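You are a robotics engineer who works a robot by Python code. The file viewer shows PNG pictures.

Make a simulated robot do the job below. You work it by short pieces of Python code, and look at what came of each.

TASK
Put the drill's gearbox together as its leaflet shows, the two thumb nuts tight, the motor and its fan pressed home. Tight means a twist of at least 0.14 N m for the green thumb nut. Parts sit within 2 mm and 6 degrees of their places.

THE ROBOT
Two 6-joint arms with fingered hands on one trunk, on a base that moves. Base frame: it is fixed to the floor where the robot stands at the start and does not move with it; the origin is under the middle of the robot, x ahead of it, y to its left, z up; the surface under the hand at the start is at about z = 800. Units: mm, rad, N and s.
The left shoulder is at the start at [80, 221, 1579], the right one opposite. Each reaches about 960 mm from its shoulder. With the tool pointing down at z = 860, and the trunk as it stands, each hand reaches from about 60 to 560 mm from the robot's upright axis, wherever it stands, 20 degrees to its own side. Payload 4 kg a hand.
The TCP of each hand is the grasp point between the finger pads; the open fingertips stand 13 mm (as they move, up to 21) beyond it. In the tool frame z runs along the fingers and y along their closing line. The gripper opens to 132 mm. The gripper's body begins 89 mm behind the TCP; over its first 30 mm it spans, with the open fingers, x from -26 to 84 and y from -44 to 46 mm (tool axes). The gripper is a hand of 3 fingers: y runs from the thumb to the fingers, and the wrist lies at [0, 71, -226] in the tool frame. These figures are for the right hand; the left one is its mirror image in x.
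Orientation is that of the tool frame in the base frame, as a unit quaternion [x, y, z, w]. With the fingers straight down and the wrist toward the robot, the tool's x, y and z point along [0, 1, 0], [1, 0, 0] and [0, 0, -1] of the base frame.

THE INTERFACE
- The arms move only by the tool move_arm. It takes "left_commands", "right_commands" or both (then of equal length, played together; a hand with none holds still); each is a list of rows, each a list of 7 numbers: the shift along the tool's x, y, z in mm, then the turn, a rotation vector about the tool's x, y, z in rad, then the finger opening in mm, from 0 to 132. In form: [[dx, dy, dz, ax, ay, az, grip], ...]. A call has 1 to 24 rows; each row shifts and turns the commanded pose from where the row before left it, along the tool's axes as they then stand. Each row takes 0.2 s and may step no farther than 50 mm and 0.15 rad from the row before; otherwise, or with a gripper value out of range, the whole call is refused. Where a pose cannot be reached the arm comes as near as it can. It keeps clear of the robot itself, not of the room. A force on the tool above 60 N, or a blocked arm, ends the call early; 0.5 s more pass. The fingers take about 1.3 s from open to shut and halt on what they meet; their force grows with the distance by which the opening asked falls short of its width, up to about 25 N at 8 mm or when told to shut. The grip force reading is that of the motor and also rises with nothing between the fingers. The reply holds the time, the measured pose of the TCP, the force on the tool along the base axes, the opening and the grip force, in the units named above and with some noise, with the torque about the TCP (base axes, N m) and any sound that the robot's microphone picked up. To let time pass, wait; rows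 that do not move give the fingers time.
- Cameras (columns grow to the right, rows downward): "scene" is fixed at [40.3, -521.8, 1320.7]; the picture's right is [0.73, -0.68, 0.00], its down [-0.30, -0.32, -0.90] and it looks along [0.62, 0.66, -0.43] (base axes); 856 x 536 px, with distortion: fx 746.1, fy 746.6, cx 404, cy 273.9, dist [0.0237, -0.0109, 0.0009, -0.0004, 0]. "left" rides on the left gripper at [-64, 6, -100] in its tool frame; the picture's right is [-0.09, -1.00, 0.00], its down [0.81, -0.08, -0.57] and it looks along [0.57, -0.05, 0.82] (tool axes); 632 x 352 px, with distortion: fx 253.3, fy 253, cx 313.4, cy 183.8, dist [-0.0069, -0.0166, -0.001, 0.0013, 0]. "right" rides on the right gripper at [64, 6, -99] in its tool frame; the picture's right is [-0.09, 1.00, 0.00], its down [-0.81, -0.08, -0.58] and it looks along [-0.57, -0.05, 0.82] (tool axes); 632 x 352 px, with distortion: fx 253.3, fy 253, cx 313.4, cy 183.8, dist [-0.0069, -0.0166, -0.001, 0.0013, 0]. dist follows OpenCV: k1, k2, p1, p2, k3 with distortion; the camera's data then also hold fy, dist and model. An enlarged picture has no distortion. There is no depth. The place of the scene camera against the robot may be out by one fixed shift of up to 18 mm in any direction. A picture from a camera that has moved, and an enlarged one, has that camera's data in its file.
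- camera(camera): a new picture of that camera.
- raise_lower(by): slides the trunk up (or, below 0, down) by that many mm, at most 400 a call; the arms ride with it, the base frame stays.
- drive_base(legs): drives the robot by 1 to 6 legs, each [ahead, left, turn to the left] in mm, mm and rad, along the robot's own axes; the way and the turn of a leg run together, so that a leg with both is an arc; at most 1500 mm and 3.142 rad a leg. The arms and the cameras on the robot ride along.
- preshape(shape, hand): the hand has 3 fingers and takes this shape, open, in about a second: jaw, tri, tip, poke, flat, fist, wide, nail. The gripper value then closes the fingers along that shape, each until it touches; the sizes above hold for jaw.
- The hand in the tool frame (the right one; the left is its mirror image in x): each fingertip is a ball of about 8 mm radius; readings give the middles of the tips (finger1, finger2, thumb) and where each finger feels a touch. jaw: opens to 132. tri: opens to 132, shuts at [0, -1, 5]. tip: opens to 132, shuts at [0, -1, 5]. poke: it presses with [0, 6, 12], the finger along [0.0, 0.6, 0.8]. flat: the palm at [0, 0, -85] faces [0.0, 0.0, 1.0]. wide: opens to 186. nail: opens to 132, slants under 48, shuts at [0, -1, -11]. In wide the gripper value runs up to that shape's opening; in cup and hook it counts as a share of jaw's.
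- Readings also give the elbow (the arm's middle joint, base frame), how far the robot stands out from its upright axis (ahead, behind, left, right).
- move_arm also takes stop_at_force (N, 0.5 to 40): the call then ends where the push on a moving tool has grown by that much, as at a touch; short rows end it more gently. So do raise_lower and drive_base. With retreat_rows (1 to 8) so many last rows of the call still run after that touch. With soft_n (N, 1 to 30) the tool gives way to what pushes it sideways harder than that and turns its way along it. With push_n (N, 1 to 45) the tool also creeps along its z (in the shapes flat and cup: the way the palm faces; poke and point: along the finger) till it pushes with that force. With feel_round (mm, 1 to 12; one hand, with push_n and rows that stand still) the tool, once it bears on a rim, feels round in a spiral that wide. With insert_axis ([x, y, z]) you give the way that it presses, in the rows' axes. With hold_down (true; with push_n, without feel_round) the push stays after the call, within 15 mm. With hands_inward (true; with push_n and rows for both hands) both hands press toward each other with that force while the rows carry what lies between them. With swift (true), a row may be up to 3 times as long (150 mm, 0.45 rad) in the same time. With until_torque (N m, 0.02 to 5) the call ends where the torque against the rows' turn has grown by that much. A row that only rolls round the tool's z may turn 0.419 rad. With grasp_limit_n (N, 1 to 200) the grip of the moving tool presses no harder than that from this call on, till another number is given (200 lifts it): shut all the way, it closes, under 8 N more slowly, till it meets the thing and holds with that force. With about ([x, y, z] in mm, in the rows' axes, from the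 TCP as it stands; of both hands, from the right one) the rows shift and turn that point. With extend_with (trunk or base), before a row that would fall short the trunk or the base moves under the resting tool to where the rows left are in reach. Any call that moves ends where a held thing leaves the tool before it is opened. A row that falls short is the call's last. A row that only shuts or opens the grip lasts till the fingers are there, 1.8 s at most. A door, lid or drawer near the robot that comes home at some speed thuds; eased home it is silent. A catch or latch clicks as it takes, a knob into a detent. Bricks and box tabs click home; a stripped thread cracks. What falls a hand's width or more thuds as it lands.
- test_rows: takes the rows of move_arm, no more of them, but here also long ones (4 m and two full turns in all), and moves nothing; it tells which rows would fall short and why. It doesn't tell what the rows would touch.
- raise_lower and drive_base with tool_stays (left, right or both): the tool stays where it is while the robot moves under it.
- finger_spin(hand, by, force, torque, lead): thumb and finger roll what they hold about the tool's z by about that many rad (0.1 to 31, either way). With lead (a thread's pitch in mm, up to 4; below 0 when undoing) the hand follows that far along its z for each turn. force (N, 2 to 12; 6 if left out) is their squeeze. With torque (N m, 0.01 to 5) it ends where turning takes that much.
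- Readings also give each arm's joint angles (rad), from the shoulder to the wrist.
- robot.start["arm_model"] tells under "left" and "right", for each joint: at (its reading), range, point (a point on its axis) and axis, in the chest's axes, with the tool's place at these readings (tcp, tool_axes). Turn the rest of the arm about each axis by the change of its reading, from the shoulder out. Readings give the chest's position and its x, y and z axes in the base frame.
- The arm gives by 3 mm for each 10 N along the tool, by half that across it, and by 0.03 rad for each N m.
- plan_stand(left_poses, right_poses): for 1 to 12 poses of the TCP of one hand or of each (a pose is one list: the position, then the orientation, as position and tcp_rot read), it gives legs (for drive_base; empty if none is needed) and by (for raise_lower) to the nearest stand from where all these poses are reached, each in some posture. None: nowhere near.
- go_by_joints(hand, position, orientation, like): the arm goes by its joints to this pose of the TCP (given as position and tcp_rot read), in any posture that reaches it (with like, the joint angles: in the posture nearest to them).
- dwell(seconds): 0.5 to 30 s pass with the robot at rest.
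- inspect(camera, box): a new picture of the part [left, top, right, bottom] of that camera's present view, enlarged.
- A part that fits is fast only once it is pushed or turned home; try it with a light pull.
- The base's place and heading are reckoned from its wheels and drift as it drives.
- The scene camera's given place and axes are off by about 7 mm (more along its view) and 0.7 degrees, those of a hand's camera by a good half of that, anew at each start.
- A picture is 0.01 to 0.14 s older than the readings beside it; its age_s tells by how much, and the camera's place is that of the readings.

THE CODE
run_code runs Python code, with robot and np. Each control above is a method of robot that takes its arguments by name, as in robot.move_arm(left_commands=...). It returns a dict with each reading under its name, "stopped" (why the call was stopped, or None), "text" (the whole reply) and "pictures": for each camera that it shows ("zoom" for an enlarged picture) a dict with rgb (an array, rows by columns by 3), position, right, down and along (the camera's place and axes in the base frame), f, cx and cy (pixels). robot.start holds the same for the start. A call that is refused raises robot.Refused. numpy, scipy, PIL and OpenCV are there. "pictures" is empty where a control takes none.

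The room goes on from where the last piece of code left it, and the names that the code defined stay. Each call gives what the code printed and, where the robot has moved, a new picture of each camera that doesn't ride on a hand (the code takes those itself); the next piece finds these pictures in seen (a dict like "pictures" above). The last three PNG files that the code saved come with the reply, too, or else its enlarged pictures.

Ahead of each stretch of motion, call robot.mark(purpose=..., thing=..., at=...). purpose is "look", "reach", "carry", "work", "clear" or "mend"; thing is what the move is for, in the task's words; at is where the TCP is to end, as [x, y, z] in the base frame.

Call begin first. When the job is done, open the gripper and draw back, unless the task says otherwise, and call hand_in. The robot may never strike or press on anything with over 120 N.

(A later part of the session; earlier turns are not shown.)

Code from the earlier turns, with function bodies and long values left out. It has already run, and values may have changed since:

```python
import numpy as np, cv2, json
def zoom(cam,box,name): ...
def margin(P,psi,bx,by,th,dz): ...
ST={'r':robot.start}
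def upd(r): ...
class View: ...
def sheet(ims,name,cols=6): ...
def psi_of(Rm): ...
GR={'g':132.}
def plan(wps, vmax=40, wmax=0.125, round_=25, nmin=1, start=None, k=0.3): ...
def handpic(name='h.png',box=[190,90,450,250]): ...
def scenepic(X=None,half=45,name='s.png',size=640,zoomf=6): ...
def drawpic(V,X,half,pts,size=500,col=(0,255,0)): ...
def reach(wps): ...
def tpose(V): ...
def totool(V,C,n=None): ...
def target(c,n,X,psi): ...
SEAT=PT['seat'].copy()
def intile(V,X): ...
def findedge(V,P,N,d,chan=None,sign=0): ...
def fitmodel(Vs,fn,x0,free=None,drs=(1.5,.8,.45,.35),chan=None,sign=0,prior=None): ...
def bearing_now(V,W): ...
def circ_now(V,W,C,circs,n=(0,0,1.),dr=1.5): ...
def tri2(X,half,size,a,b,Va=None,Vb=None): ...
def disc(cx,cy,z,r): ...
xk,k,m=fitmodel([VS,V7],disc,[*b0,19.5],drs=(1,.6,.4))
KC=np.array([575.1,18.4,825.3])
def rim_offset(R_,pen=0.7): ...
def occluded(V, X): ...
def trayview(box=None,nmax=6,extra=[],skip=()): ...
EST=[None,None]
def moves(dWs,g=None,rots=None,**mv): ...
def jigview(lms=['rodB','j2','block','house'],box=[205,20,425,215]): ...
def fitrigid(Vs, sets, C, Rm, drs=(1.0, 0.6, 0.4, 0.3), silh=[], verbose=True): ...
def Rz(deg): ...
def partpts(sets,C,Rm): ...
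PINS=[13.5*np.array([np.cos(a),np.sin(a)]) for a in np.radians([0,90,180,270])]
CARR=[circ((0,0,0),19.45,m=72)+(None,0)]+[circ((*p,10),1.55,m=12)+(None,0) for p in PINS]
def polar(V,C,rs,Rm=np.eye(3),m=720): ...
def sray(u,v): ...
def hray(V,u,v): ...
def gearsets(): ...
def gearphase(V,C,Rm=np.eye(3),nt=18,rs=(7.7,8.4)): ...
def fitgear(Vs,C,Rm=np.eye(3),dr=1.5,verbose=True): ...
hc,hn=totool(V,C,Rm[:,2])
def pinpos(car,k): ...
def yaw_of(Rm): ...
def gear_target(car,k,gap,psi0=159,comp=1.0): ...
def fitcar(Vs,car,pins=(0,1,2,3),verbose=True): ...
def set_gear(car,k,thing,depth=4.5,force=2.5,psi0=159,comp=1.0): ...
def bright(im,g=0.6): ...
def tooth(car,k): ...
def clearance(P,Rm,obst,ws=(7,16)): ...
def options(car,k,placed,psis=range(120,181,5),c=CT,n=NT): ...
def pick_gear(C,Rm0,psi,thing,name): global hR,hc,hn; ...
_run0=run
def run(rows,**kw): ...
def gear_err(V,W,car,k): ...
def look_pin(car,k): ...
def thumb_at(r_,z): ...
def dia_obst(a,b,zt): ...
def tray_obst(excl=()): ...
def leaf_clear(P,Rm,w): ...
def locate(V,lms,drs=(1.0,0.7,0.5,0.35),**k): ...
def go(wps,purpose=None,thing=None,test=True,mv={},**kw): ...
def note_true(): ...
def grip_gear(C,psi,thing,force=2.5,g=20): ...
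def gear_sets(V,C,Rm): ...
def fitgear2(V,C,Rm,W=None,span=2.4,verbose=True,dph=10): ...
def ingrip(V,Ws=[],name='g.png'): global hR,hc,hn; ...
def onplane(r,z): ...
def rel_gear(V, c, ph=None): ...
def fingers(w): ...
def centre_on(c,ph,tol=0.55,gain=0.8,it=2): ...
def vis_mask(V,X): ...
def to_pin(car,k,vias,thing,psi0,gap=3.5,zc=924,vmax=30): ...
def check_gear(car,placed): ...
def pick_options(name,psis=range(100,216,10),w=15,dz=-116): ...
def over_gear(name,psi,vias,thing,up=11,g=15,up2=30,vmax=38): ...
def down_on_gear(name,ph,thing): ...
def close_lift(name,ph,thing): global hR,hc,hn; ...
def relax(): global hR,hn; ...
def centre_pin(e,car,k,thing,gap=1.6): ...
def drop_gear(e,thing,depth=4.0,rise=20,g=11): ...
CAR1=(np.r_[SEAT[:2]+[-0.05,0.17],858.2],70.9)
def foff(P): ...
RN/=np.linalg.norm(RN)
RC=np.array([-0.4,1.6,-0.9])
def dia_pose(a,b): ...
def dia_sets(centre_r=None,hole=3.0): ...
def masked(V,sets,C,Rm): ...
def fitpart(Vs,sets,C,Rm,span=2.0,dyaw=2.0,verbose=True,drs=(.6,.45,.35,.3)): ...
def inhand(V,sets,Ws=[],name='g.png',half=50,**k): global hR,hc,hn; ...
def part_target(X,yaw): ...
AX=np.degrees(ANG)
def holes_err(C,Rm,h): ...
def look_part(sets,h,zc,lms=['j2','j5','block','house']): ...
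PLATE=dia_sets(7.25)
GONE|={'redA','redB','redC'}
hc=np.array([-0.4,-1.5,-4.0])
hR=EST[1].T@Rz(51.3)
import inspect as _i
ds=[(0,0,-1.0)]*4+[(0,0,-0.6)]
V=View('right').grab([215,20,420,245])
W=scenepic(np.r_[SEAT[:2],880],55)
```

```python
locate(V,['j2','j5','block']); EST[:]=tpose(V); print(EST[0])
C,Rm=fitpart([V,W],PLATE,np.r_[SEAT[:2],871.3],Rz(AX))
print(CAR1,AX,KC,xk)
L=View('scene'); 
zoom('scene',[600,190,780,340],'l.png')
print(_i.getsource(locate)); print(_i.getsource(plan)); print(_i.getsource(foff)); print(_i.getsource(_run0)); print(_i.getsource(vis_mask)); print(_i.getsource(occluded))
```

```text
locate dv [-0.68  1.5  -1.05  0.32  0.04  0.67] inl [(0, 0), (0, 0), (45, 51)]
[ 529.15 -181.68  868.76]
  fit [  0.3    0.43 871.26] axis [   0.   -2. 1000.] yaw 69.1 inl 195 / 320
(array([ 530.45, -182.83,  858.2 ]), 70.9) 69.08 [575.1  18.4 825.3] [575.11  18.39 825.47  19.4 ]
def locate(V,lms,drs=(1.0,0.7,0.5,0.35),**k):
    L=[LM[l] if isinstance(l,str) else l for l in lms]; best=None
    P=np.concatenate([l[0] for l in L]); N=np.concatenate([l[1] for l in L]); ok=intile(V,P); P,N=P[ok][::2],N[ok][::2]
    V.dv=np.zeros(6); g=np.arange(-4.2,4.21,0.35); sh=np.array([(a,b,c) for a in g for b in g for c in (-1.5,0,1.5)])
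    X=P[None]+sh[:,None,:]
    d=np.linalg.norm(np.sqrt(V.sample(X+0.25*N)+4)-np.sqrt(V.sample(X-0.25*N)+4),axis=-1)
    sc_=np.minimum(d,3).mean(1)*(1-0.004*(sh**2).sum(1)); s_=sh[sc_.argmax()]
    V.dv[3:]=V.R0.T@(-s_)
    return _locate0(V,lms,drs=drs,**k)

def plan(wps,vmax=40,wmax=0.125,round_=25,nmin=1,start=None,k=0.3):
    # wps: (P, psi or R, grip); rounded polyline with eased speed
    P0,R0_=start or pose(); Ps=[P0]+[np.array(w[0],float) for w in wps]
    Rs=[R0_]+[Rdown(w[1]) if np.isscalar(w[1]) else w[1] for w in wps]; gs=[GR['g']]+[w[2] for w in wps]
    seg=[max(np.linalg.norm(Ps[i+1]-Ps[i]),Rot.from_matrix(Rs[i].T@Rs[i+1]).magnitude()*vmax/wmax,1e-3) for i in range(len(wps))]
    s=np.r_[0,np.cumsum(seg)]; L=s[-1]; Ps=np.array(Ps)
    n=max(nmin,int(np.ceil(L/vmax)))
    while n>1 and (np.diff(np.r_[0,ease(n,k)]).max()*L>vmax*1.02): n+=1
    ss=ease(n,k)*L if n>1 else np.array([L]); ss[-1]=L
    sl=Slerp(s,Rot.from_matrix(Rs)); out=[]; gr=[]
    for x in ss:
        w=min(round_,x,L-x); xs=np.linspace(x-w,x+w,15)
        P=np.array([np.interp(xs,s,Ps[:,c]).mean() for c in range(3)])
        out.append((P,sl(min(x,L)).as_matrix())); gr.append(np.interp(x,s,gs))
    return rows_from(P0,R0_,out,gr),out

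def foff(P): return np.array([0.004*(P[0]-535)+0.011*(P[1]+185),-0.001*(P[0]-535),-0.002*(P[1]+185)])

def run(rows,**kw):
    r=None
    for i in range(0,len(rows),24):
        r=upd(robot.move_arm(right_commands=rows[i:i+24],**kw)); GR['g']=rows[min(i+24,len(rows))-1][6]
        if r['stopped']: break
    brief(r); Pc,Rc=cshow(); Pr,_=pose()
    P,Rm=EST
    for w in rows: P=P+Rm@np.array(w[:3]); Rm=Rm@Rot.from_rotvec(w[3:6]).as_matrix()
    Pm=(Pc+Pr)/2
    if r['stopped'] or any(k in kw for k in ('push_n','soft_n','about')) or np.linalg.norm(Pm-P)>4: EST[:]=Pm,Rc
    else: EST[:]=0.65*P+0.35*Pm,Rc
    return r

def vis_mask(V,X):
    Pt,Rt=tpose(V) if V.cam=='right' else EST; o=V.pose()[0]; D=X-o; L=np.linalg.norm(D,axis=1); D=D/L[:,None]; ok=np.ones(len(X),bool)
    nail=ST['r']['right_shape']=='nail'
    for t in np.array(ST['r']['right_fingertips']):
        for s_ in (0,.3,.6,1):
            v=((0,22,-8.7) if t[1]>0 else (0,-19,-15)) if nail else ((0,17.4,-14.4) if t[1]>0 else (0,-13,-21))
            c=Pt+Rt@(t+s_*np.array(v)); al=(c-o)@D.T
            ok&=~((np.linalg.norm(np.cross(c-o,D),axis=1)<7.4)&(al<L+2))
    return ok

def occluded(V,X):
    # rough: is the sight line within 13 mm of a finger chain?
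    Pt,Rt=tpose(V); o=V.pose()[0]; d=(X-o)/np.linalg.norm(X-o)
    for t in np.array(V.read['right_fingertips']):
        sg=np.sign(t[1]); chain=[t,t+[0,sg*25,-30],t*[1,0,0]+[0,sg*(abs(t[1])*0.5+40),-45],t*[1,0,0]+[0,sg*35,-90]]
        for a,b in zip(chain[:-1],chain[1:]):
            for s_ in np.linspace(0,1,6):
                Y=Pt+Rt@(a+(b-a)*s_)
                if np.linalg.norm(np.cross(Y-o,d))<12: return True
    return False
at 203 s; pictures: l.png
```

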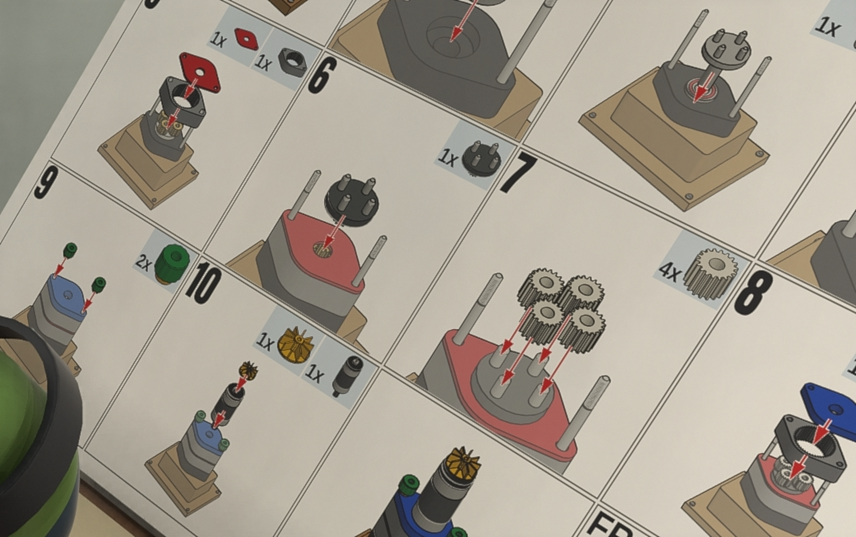

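```python
fingers_nail=fingers
def fingers_jaw(w):
    a=w/2+8
    return [((sx*12,a,5),(sx*12,a+17.4,-9.4),8) for sx in (1,-1)]+[((sx*12,a+17.4,-9.4),(sx*12,48+.35*a,-44),9) for sx in (1,-1)]+[((sx*12,48+.35*a,-44),(sx*12,30,-85),9.8) for sx in (1,-1)]+[((0,-a,4),(0,-a-13,-17),8),((0,-a-13,-17),(0,-38-.52*a,-45),10),((0,-38-.52*a,-45),(0,-25,-85),11)]
fingers=fingers_jaw
print(RC,RN,rim_offset(19.45),CARR[0][0][:2],len(CARR),PINS)
KCc=np.array([-0.3,1.4,2.2])
for psi in (149,159,169):
    Pg,Rg=target(KCc,RN,KC,psi); print(psi,Pg,clearance(Pg,Rg,tray_obst(['kc']),(35,50)),margin(Pg,psi,96.5,-61.6,0.44,-116)[1:])
print(reach([((529,-182,932),159),(Pg+[0,0,40],159),(Pg,159)]))
print(ST['r']['text'])
```

```text
[-0.4  1.6 -0.9] [ 0.    0.02 -1.  ] 1.4213133301897187 [[19.45  0.    0.  ]
 [19.38  1.7   0.  ]] 5 [array([13.5,  0. ]), array([ 0. , 13.5]), array([-13.5,   0. ]), array([ -0. , -13.5])]
149 [576.18  17.4  827.48] 7.001223659273988 (np.float64(1.263105418733878e-13), np.float64(0.5533518341801646))
159 [576.33  17.61 827.48] 7.001223659274022 (np.float64(3.4364948237190107e-13), np.float64(0.6663536563862729))
169 [576.45  17.83 827.48] -1.8091628307269083 (np.float64(5.318741828649266e-13), np.float64(0.7784765518517702))
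every row is in reach
clock: 203.4
left_position: [446.6, 471.4, 1073.9]
left_tcp_rot: [0.495, 0.705, 0.47, 0.194]
left_contact_force: [-0.3, 0.4, 0.1]
left_ft_torque: [0.0, 0.02, 0.01]
left_width: 29.0
left_finger_force: 0.0
left_shape: jaw
left_fingertips: [[-12.1, 23.1, 6.0], [11.6, 22.6, 5.2], [0.5, -24.5, 3.6]]
left_joint angles: [0.251, -0.094, 0.0, 2.25, -0.098, -1.759, -0.298]
left_elbow: [79.2, 176.0, 1085.3]
right_position: [529.0, -181.5, 868.5]
right_tcp_rot: [-0.567, 0.824, -0.013, 0.011]
right_contact_force: [-0.3, 0.7, -0.3]
right_ft_torque: [0.01, 0.01, 0.0]
right_width: 47.8
right_finger_force: 0.1
right_shape: nail
right_fingertips: [[12.1, 30.7, -11.1], [-12.0, 31.5, -11.1], [-1.0, -32.9, -12.3]]
right_joint angles: [0.077, -0.48, 0.0, 2.101, -0.518, -1.086, -2.299]
right_elbow: [133.7, -275.8, 1113.4]
right joints allow a turn about the tool's z of: [1.222, -0.349]
trunk travel left (down, up): [-716.0, 124.0]
robot x, y, heading: [96.5, -61.6, 0.44]
stands out: [567.0, 290.0, 360.0, 357.0]
chest position: [99.1, -59.4, 1462.5]
chest axes: [[0.9066, 0.4221, -0.0009], [-0.4221, 0.9066, -0.0001], [0.0008, 0.0005, 1.0]]
at 203 s; pictures: scene
```

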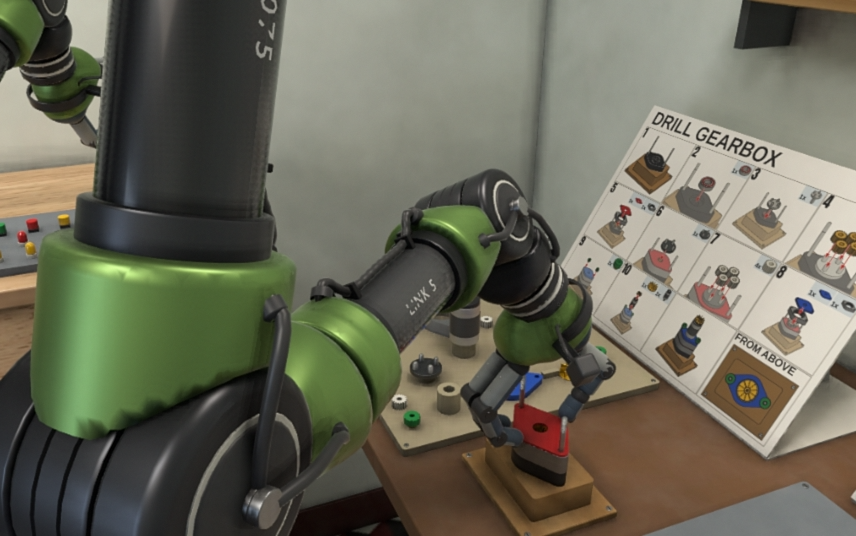

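```python
r=go([((529,-178,932),EST[1],47)],'clear','red plate',vmax=25)
r=upd(robot.preshape(shape='jaw',hand='right')); GR['g']=132
Pg,Rg=target(KCc,RN,KC,156)
r=go([((560,-45,925),Rg,60),(Pg+[-2,0,62],Rg,49),(Pg+[0,0,26],Rg,49)],'reach','black carrier',vmax=34,round_=22)
V=trayview([255,95,380,200],skip=['kc']); handpic(); W=scenepic(KC,45)
```

```text
t 204.6 P [ 529.3 -179.2  932.5] psi 159.1 tilt [ -6. -33.] F [-0.5, -0.3, -0.5] T [0.03, 0.0, -0.04] w 47.9 gf 0.1 stop: None
  tips [[12.1, 30.7, -11.1], [-12.0, 31.5, -11.1], [-0.8, -33.0, -10.9]]
  cam-pose [ 529.53 -179.87  931.63] psi 159.01 tilt [ -6.9 -34.3]
t 208.1 P [574.2  17.4 854.4] psi 155.9 tilt [ 4. 12.] F [0.6, 0.9, 0.4] T [-0.01, 0.0, 0.04] w 47.6 gf 0.0 stop: None
  tips [[12.0, 32.7, 5.0], [-12.1, 32.2, 4.4], [0.0, -33.1, 3.8]]
  cam-pose [574.22  16.79 852.25] psi 155.84 tilt [ 4.3 12.9]
  lm ['w4', 'blA', 'blC', 'w3', 'blB', 'r2B']
  locate dv [ 0.9   0.43 -2.06  0.41  1.46  0.35] inl [(32, 32), (20, 32), (32, 32), (32, 32), (32, 32), (10, 12)]
  true [574.48  18.13 852.75] psi 155.95
at 208 s; pictures: scene, h.png, s.png
```

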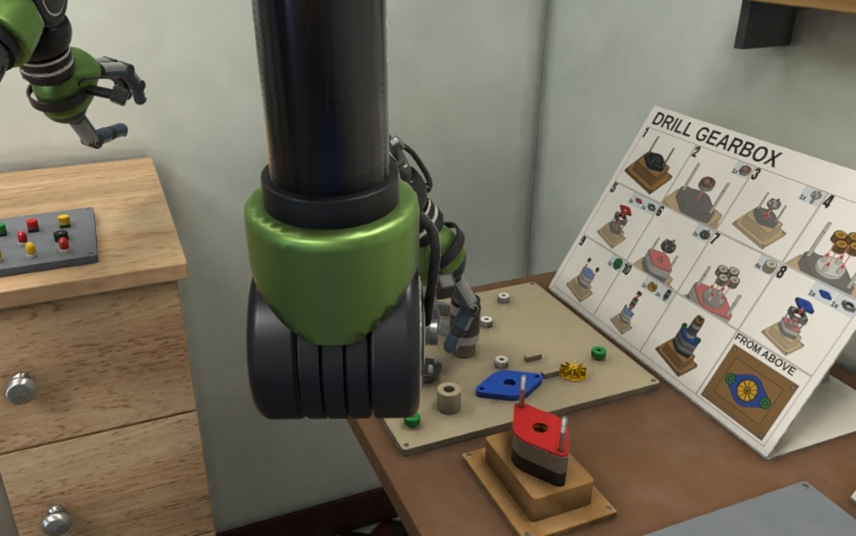

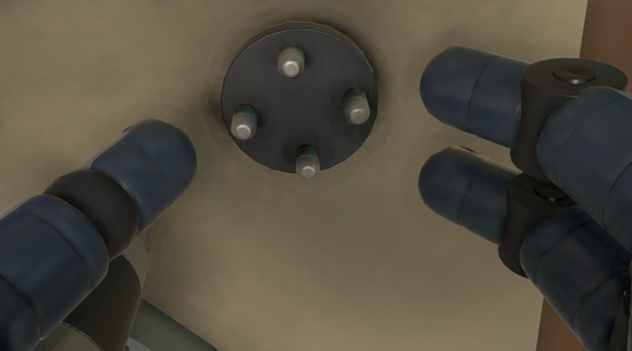

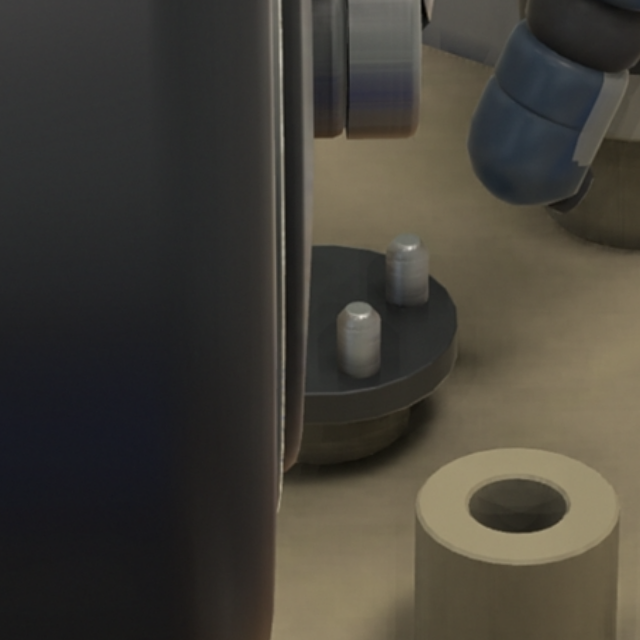

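```python
best=None
for yw in (60,64,68,72,76,80):
    C,Rm=fitrigid([V],CARR,KC,Rz(yw),silh=[(V,PINS[k],2.9,2,7) for k in range(4)],drs=(1.2,.8,.45,.35),verbose=True)
print([ (s[0].mean(0),np.linalg.norm(s[0][0]-s[0].mean(0))) for s in CARR])
C,Rm=fitrigid([V],CARR,KC,Rz(yaw_of(Rm)),silh=[(V,PINS[k],2.9,2,7) for k in range(4)],drs=(1.2,.8,.45,.35),verbose=True)
print(C, totool(V,C))
sheet([bright(drawpic(X_,C,28,partpts(CARR,C,Rm),600)) for X_ in (V,W)],'g.png')
```

```text
fit [ 44.68 201.77 824.99] axis [ -26.    6. 1000.] yaw 65.3 inl 114 / 216
  fit [ 44.65 201.46 825.67] axis [   1.   10. 1000.] yaw 69.0 inl 127 / 216
  fit [ 44.65 201.46 825.68] axis [   1.   10. 1000.] yaw 69.0 inl 127 / 216
  fit [ 44.65 201.45 825.69] axis [   1.   10. 1000.] yaw 69.0 inl 128 / 216
  fit [ 44.27 200.53 825.7 ] axis [-34. -86. 996.] yaw 74.9 inl 117 / 216
  fit [ 44.82 201.7  825.19] axis [   2.    7. 1000.] yaw 74.5 inl 121 / 216
[(array([-0., -0.,  0.]), np.float64(19.45)), (array([13.5, -0. , 10. ]), np.float64(1.549999999999999)), (array([ 0. , 13.5, 10. ]), np.float64(1.5500000000000003)), (array([-13.5,   0. ,  10. ]), np.float64(1.549999999999999)), (array([ -0. , -13.5,  10. ]), np.float64(1.5500000000000003))]
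  fit [ 44.65 201.46 825.66] axis [   2.    9. 1000.] yaw 69.0 inl 129 / 216
[575.16  18.45 825.66] [-0.63 -0.83 27.07]
at 208 s; pictures: g.png
```

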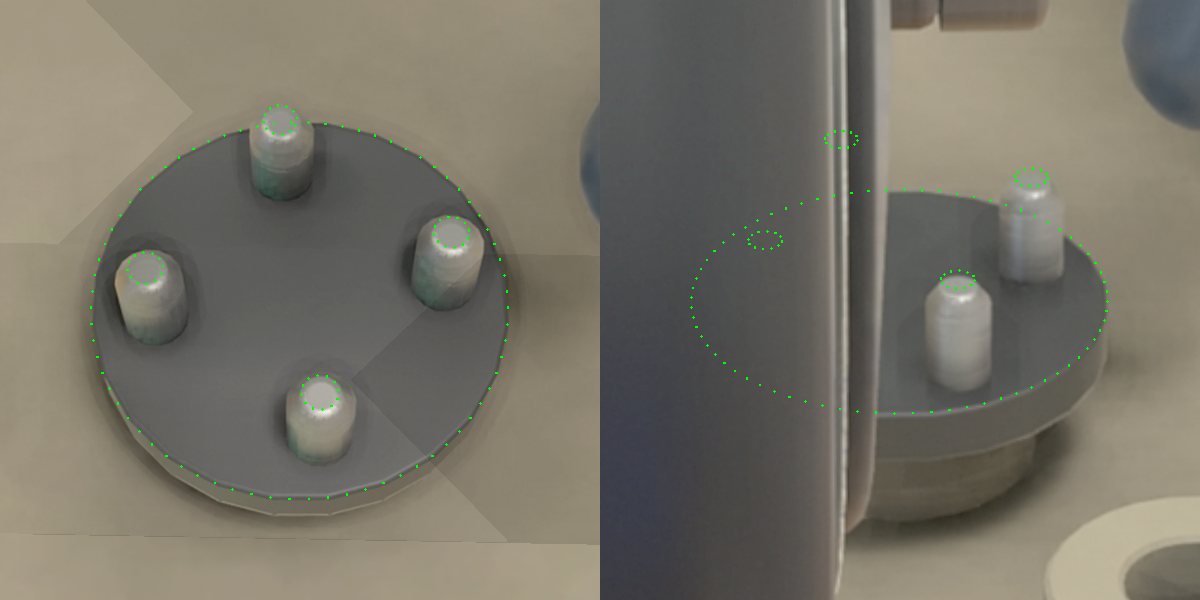

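```python
KC=np.array([575.15,18.45,825.4])
Pt,Rt=EST; d=KC-(Pt+Rt@KCc); print(d)
robot.mark(purpose='reach',thing='black carrier',at=[float(x) for x in Pt+d])
r=moves([d*[.4,.4,.2],d*[.4,.4,.3],d*[.1,.1,.28],d*[0,0,.15],d*[0,0,.06]])
V=View('right').grab([255,120,380,230]); handpic()
Pt,Rt=tpose(V)
def carsets(V,C,Rm): return masked(V,CARR,C,Rm)
C,Rm=fitpart([V],CARR,KC,Rz(69),span=2.4,dyaw=0.5)
C,Rm=fitrigid([V],carsets(V,C,Rm),C,Rm,silh=[(V,PINS[k],2.9,2,7) for k in range(4)],drs=(.6,.45,.35))
print(totool(V,C),KCc)
```

```text
[  1.85  -0.54 -25.16]
t 209.6 P [575.9  17.5 828.1] psi 156.0 tilt [ 5. 10.] F [-0.4, -0.7, 1.0] T [0.02, 0.02, 0.0] w 49.4 gf 0.0 stop: None
  tips [[12.5, 32.8, 4.6], [-12.1, 32.2, 4.4], [-0.2, -33.7, 3.6]]
  cam-pose [575.75  16.91 828.7 ] psi 155.88 tilt [ 4.2 11.1]
  fit [ 43.81 201.29 825.76] axis [   0.    5. 1000.] yaw 68.9 inl 75 / 120
  fit [ 43.72 201.08 826.07] axis [   3.    6. 1000.] yaw 68.9 inl 154 / 216
[-0.45  1.84  2.64] [-0.3  1.4  2.2]
at 210 s; pictures: scene, h.png
```

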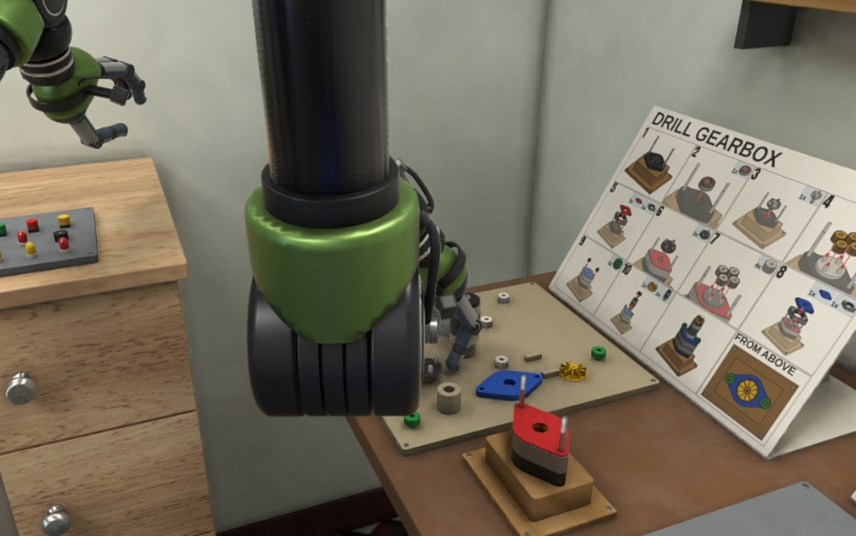

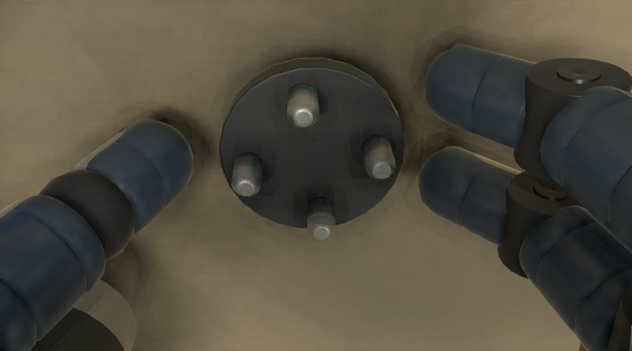

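```python
EST[:]=KC-EST[1]@totool(V,C),EST[1]
r=run([[0,0,0,0,0,0,0]],grasp_limit_n=12); GONE.add('kc')
robot.mark(purpose='carry',thing='black carrier',at=[float(x) for x in EST[0]+[0,0,30]])
r=moves([(0,0,1.5),(0,0,3),(0,0,5),(0,0,7),(0,0,8),(0,0,5.5)],stop_at_force=8)
V=View('right').grab([255,120,380,230]); handpic()
def incar(V,Ws=[],name='g.png'):
    global hc,hn,hR
    Pt,Rt=tpose(V); C,Rm=fitpart([V],CARR,Pt+Rt@hc,Rt@hR,span=1.8,dyaw=2,verbose=False)
    C,Rm=fitrigid([V]+Ws,masked(V,CARR,C,Rm),C,Rm,silh=[(V,PINS[k],2.9,2,7) for k in range(4)],drs=(.6,.45,.35))
    hc,hR=Rt.T@(C-Pt),Rt.T@Rm; hn=hR[:,2]; print('  in hand',hc,np.round(hn*1000))
    if name: sheet([bright(drawpic(X_,C-[0,0,5],32,partpts(CARR,C,Rm),600)) for X_ in [V]+Ws],name)
    return C,Rm
hc=np.array([-0.4,1.4,2.5]); hR=EST[1].T@Rz(69)
C,Rm=incar(V)
```

```text
t 211.0 P [575.2  16.9 828.8] psi 156.0 tilt [ 5. 10.] F [-0.3, -0.1, 0.1] T [0.01, -0.02, -0.01] w 33.7 gf 8.9 stop: None
  tips [[12.0, 23.9, 4.4], [-12.6, 24.1, 5.1], [0.2, -23.7, 2.7]]
  > right_mean force: [0.06, 0.07, 0.31]
  > right_touch: [[8.5, 18.8, 5.5], [-8.1, 19.2, 4.4], [-1.3, -18.3, 4.4]]
  cam-pose [575.83  16.91 828.19] psi 155.88 tilt [ 4.3 11.3]
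t 212.9 P [575.6  16.4 858.5] psi 156.0 tilt [ 5. 10.] F [-0.1, 0.3, 0.5] T [0.03, 0.01, 0.02] w 32.9 gf 12.1 stop: None
  tips [[12.0, 23.9, 4.4], [-12.6, 24.1, 5.1], [0.2, -23.7, 2.7]]
  > right_touch: [[7.8, 19.0, 4.7], [-8.2, 19.1, 4.7], [-0.8, -18.2, 3.1]]
  cam-pose [576.09  14.81 858.09] psi 156.02 tilt [ 2.5 11.3]
  fit [ 43.98 199.59 856.36] axis [ -12.   15. 1000.] yaw 69.9 inl 153 / 210
  in hand [-0.97  2.17  1.76] [   -7.    28. -1000.]
at 213 s; pictures: scene, h.png, g.png
```

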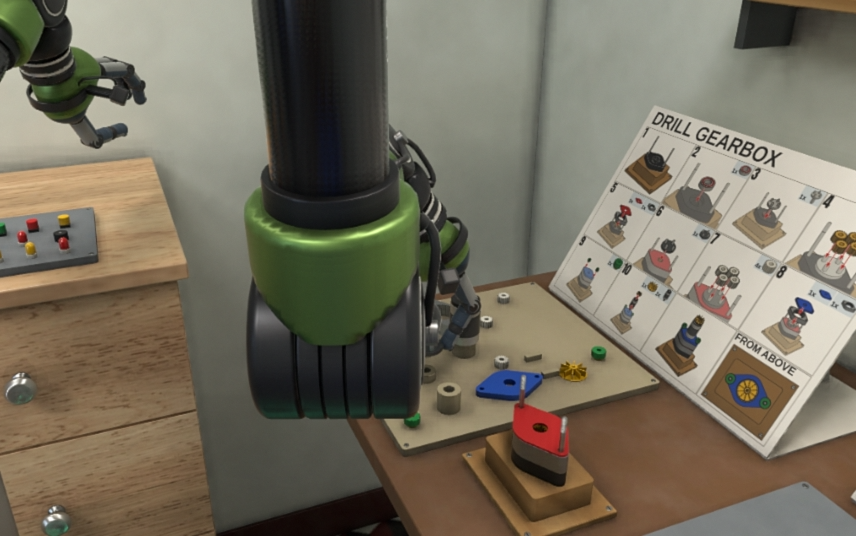

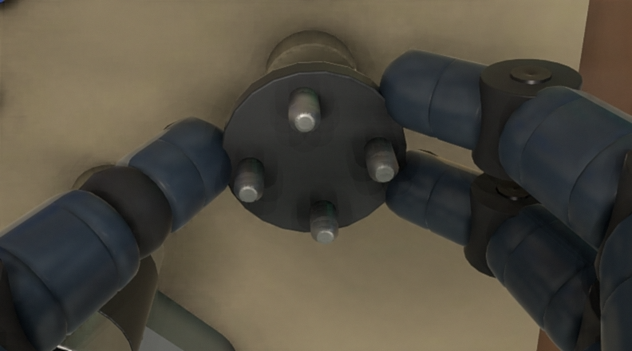

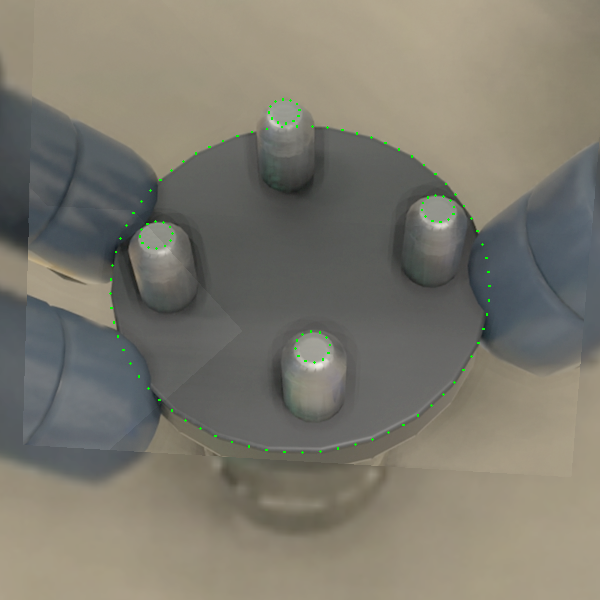

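```python
S2=np.array([SEAT[0]+0.1,SEAT[1]+0.2,876.3])
Pg,Rg=part_target(S2+[0,0,20],AX); print(Pg,psi_of(Rg))
r=go([((566,-15,915),Rg,0),((545,-120,946),Rg,0),((Pg[0],Pg[1],944),Rg,0),(Pg,Rg,0)],'carry','black carrier',vmax=32,round_=18)
V=jigview(['rodB','j2','j5','block'],[215,0,420,245]); handpic(); W=scenepic(S2+[0,0,10],42)
C,Rm=incar(V,[W])
```

```text
[ 532.2  -184.63  897.99] 155.16398663709427
t 215.8 P [ 536.2 -185.2  899.9] psi 155.3 tilt [15. 29.] F [0.0, -0.2, 0.0] T [0.02, 0.0, -0.02] w 32.7 gf 11.8 stop: None
  tips [[11.9, 22.5, 4.3], [-12.6, 24.1, 5.1], [0.2, -23.7, 2.7]]
  > right_touch: [[7.8, 18.7, 4.6], [-8.5, 18.8, 5.1], [-1.0, -17.8, 3.7]]
  cam-pose [ 536.63 -186.85  897.88] psi 155.20 tilt [14.5 24.1]
  locate dv [-0.14  1.64 -2.3   0.91  0.85 -1.  ] inl [(32, 32), (18, 24), (0, 0), (45, 53)]
  true [ 535.8  -186.22  899.22] psi 155.36
  fit [  3.92  -1.16 897.01] axis [   5.   24. 1000.] yaw 69.4 inl 164 / 322
  in hand [-1.29  2.05  2.28] [ -28.   33. -999.]
at 216 s; pictures: scene, h.png, s.png, g.png
```

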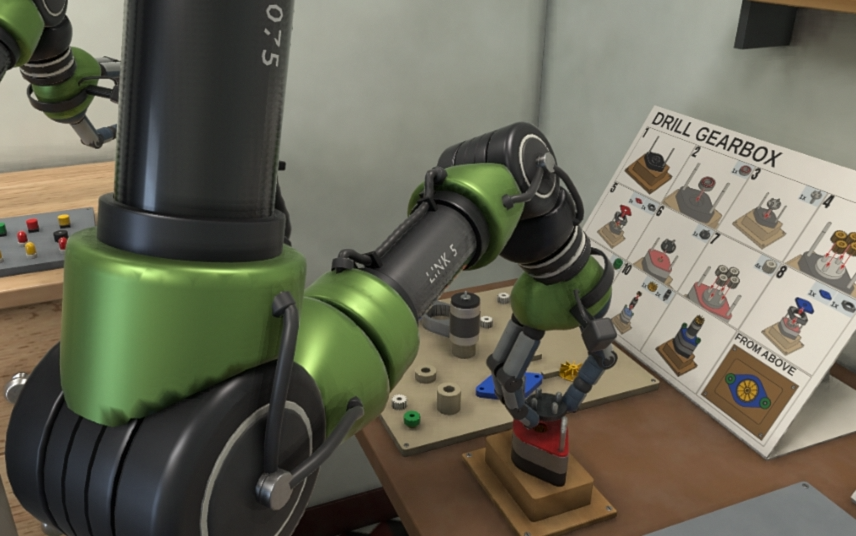

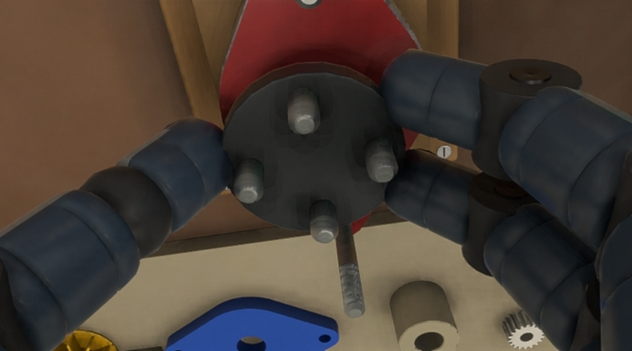

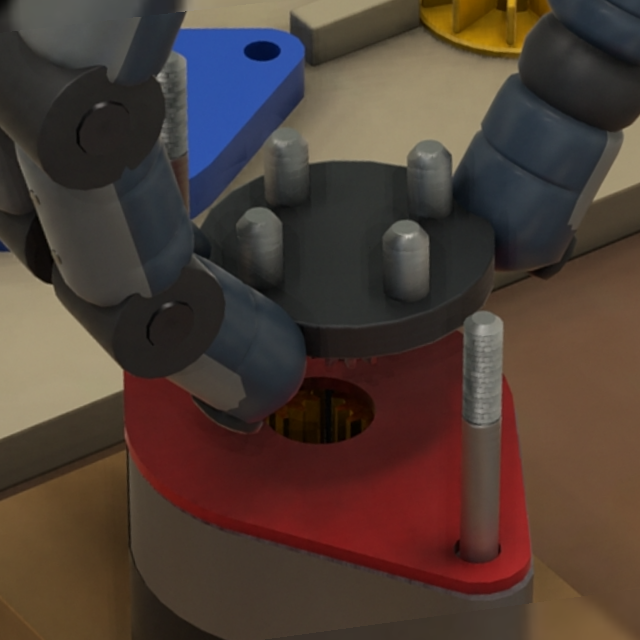

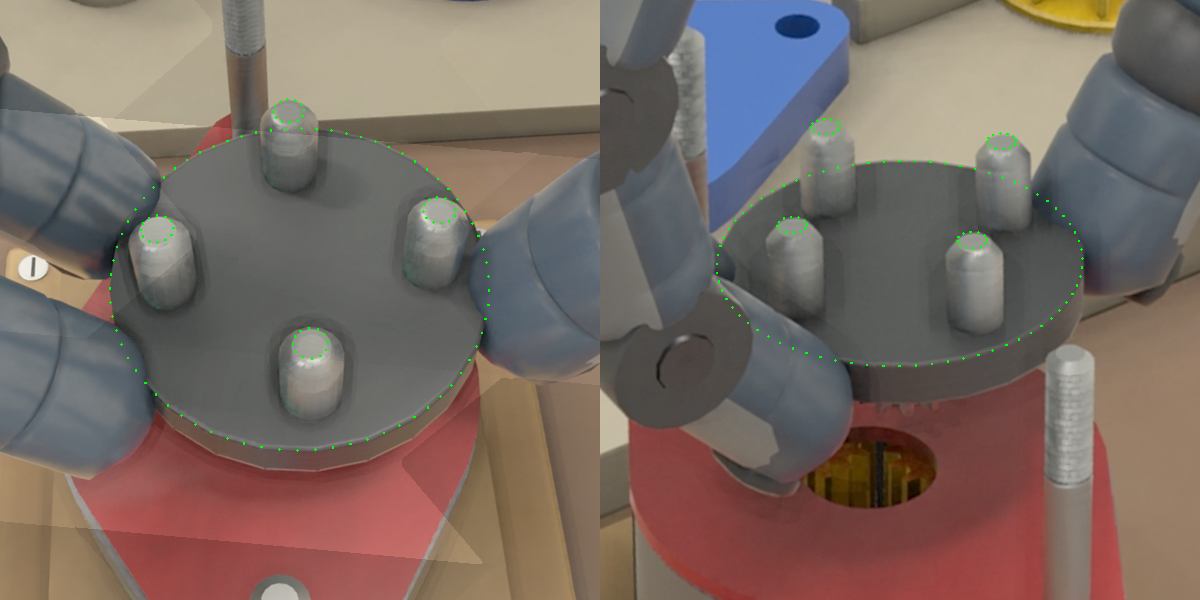

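```python
d=np.array([S2[0]-C[0],S2[1]-C[1],-6.0]); ax=np.cross(Rm[:,2],[0,0,1.])*0.8
robot.mark(purpose='carry',thing='black carrier',at=[float(x) for x in EST[0]+d])
r=moves([d*[.4,.4,.25],d*[.4,.4,.4],d*[.15,.15,.35]],rots=[ax*.4,ax*.4,ax*.2])
V=jigview(['rodB','j2','j5','block'],[215,0,420,245]); W=scenepic(S2+[0,0,6],36)
C,Rm=incar(V,[W]); print('sun tip',C-17*Rm[:,2]-S2)
```

```text
t 216.7 P [ 532.  -182.9  891.5] psi 155.4 tilt [35. 27.] F [0.3, 0.3, -0.9] T [0.02, 0.0, -0.03] w 32.8 gf 11.6 stop: None
  tips [[11.9, 22.5, 4.3], [-12.6, 24.1, 5.1], [0.2, -23.7, 2.7]]
  > right_touch: [[8.0, 18.9, 4.9], [-9.4, 18.4, 4.9], [-1.1, -18.4, 4.2]]
  cam-pose [ 532.64 -183.86  891.53] psi 155.29 tilt [35.4 26.5]
  locate dv [-1.2   0.06 -1.84  1.25  0.5  -0.63] inl [(32, 32), (16, 24), (0, 0), (44, 49)]
  true [ 531.68 -183.13  892.46] psi 155.38
  fit [ -0.26   1.83 890.53] axis [   9.    2. 1000.] yaw 69.4 inl 178 / 322
  in hand [-1.14  2.04  2.03] [ -27.   30. -999.]
sun tip [-0.51  1.61 -2.77]
at 217 s; pictures: scene, s.png, g.png
```

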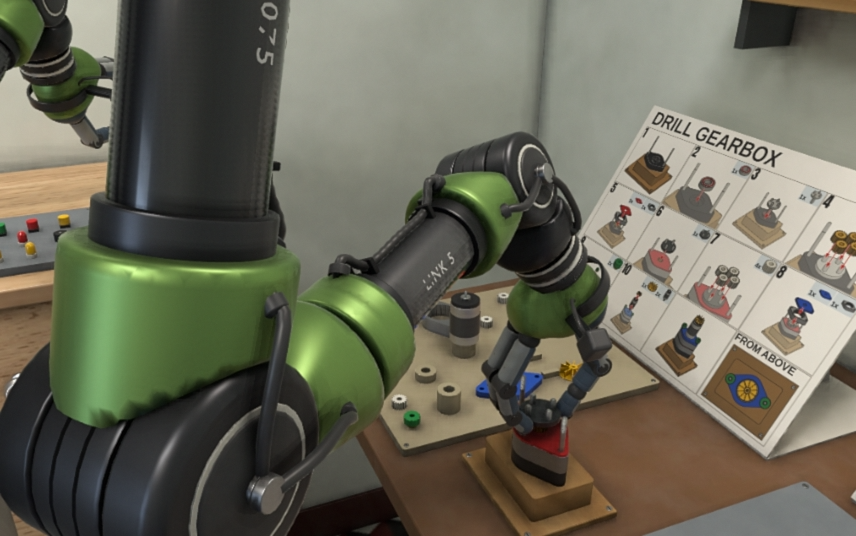

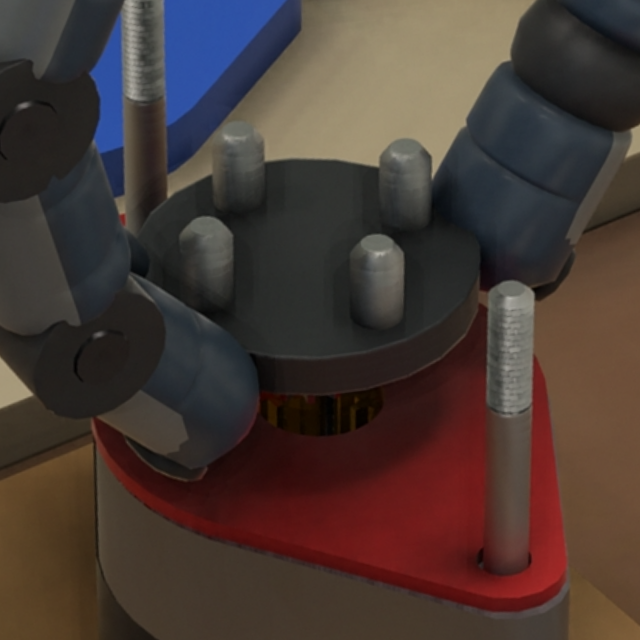

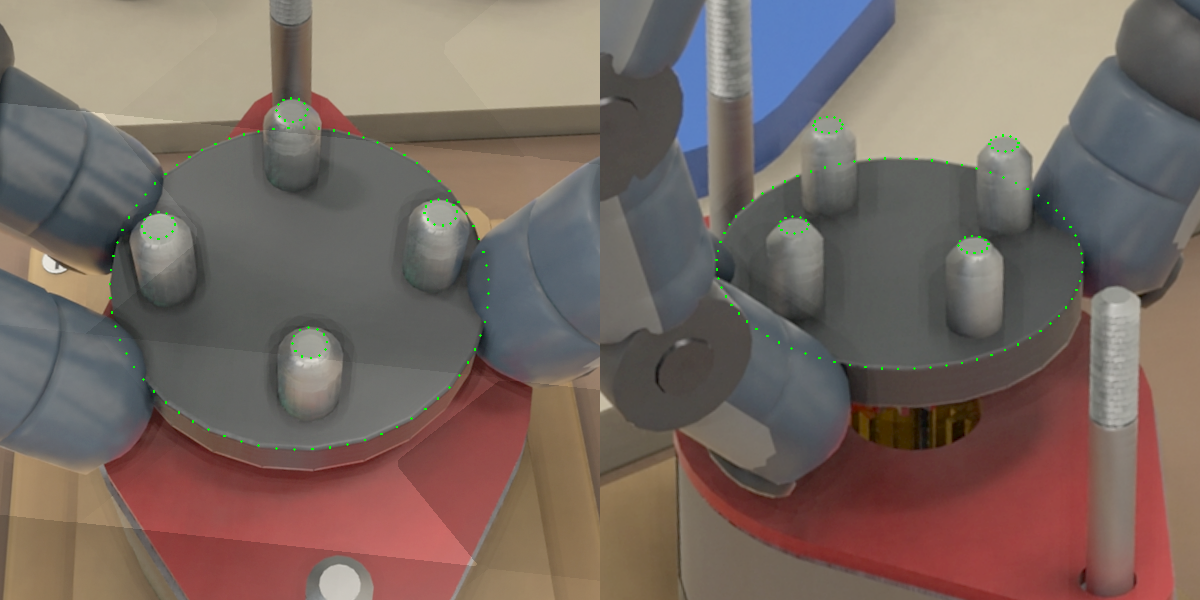

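```python
ds=[(0.2,-0.65,-0.5),(0.2,-0.65,-0.8),(0,0,-1.3),(0,0,-1.3),(0,0,-1.2),(0,0,-1.0),(0,0,-0.8)]
robot.mark(purpose='carry',thing='black carrier',at=[float(x) for x in EST[0]+np.sum(ds,0)])
r=moves(ds,stop_at_force=2.5)
V=jigview(['rodB','j2','j5','block'],[215,0,420,245]); W=scenepic(S2+[0,0,2],36)
C,Rm=incar(V,[W]); print('sun tip',C-17*Rm[:,2]-S2)
```

```text
t 218.6 P [ 530.9 -185.1  885.3] psi 155.3 tilt [35. 27.] F [0.9, -1.0, -0.6] T [-0.03, -0.02, 0.0] w 32.4 gf 12.2 stop: None
  tips [[12.8, 20.8, 3.7], [-12.2, 21.7, 3.6], [-0.5, -22.2, 2.9]]
  > right_touch: [[8.9, 18.5, 3.4], [-9.1, 17.5, 4.1], [0.2, -20.2, 4.3]]
  cam-pose [ 532.3  -186.15  884.81] psi 155.31 tilt [36.5 25.8]
  locate dv [-0.19  0.   -1.5   1.35  0.53  0.26] inl [(32, 32), (17, 24), (0, 0), (40, 49)]
  true [ 531.45 -184.97  884.98] psi 155.38
  fit [  0.13   0.08 882.77] axis [  1. -49. 999.] yaw 69.7 inl 157 / 310
  in hand [-1.47  1.51  2.31] [   22.    17. -1000.]
sun tip [  0.02   0.72 -10.51]
at 219 s; pictures: scene, s.png, g.png
```

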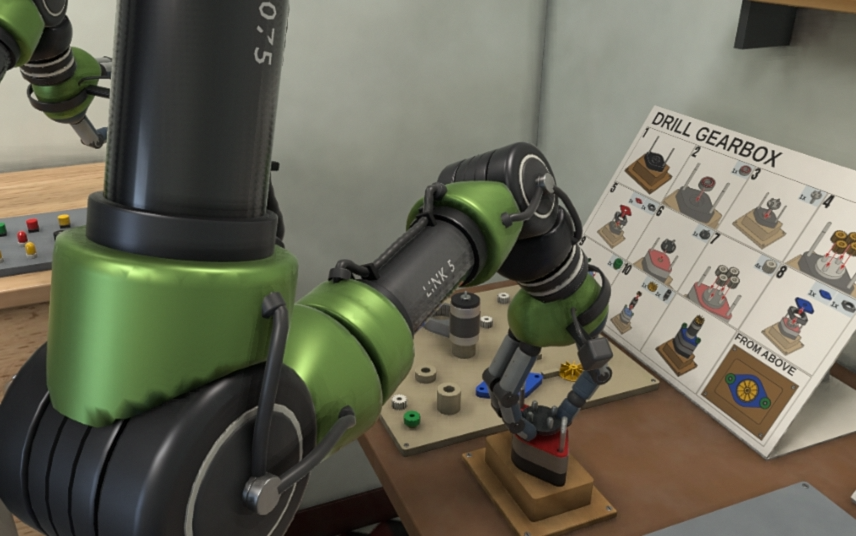

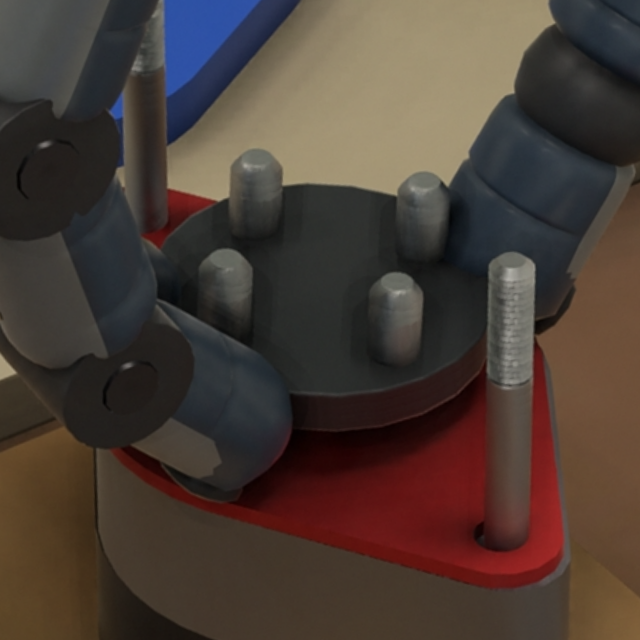

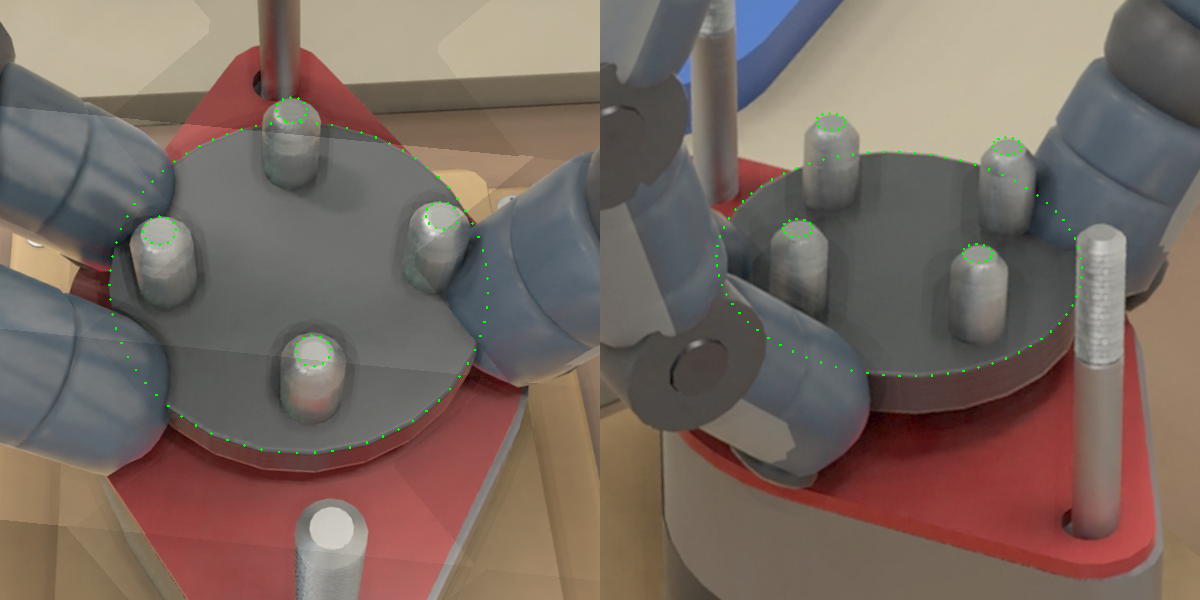

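```python
robot.mark(purpose='clear',thing='black carrier',at=[float(x) for x in EST[0]+[0,0,12]])
r=moves([(0,0,0.4),(0,0,0.4),(0,0,0.7),(0,0,3.5),(0,0,7)],g=46)
V=jigview(['rodB','j2','j5','block'],[215,0,420,245]); W=scenepic(S2+[0,0,2],36); handpic()
CAR2=(S2.copy(),69.5)
C,Rm=fitpart([V],CARR,S2,Rz(69.5),span=1.8,dyaw=6)
C,Rm=fitrigid([V,W],masked(V,CARR,C,Rm),C,Rm,silh=[(V,PINS[k],2.9,2,7) for k in range(4)],drs=(.8,.6,.45,.35))
sheet([bright(drawpic(X_,C,36,partpts(CARR,C,Rm),600)) for X_ in [V,W]],'g.png')
```

```text
t 220.6 P [ 530.1 -184.5  897. ] psi 155.4 tilt [35. 27.] F [0.4, -0.6, -0.2] T [0.03, 0.02, 0.03] w 44.9 gf 0.1 stop: None
  tips [[12.4, 31.1, 5.2], [-12.6, 31.3, 6.3], [0.0, -31.4, 4.1]]
  cam-pose [ 531.33 -185.16  895.62] psi 155.36 tilt [35.1 26. ]
  locate dv [-0.64  0.87 -0.91  1.48  0.33 -0.7 ] inl [(32, 32), (17, 24), (0, 0), (50, 61)]
  true [ 529.96 -184.47  896.48] psi 155.43
  fit [ -0.3    1.44 876.1 ] axis [   0.    1. 1000.] yaw 68.3 inl 84 / 120
  fit [ -0.25   1.46 875.98] axis [   1.   -3. 1000.] yaw 68.4 inl 175 / 336
at 221 s; pictures: scene, s.png, h.png, g.png
```

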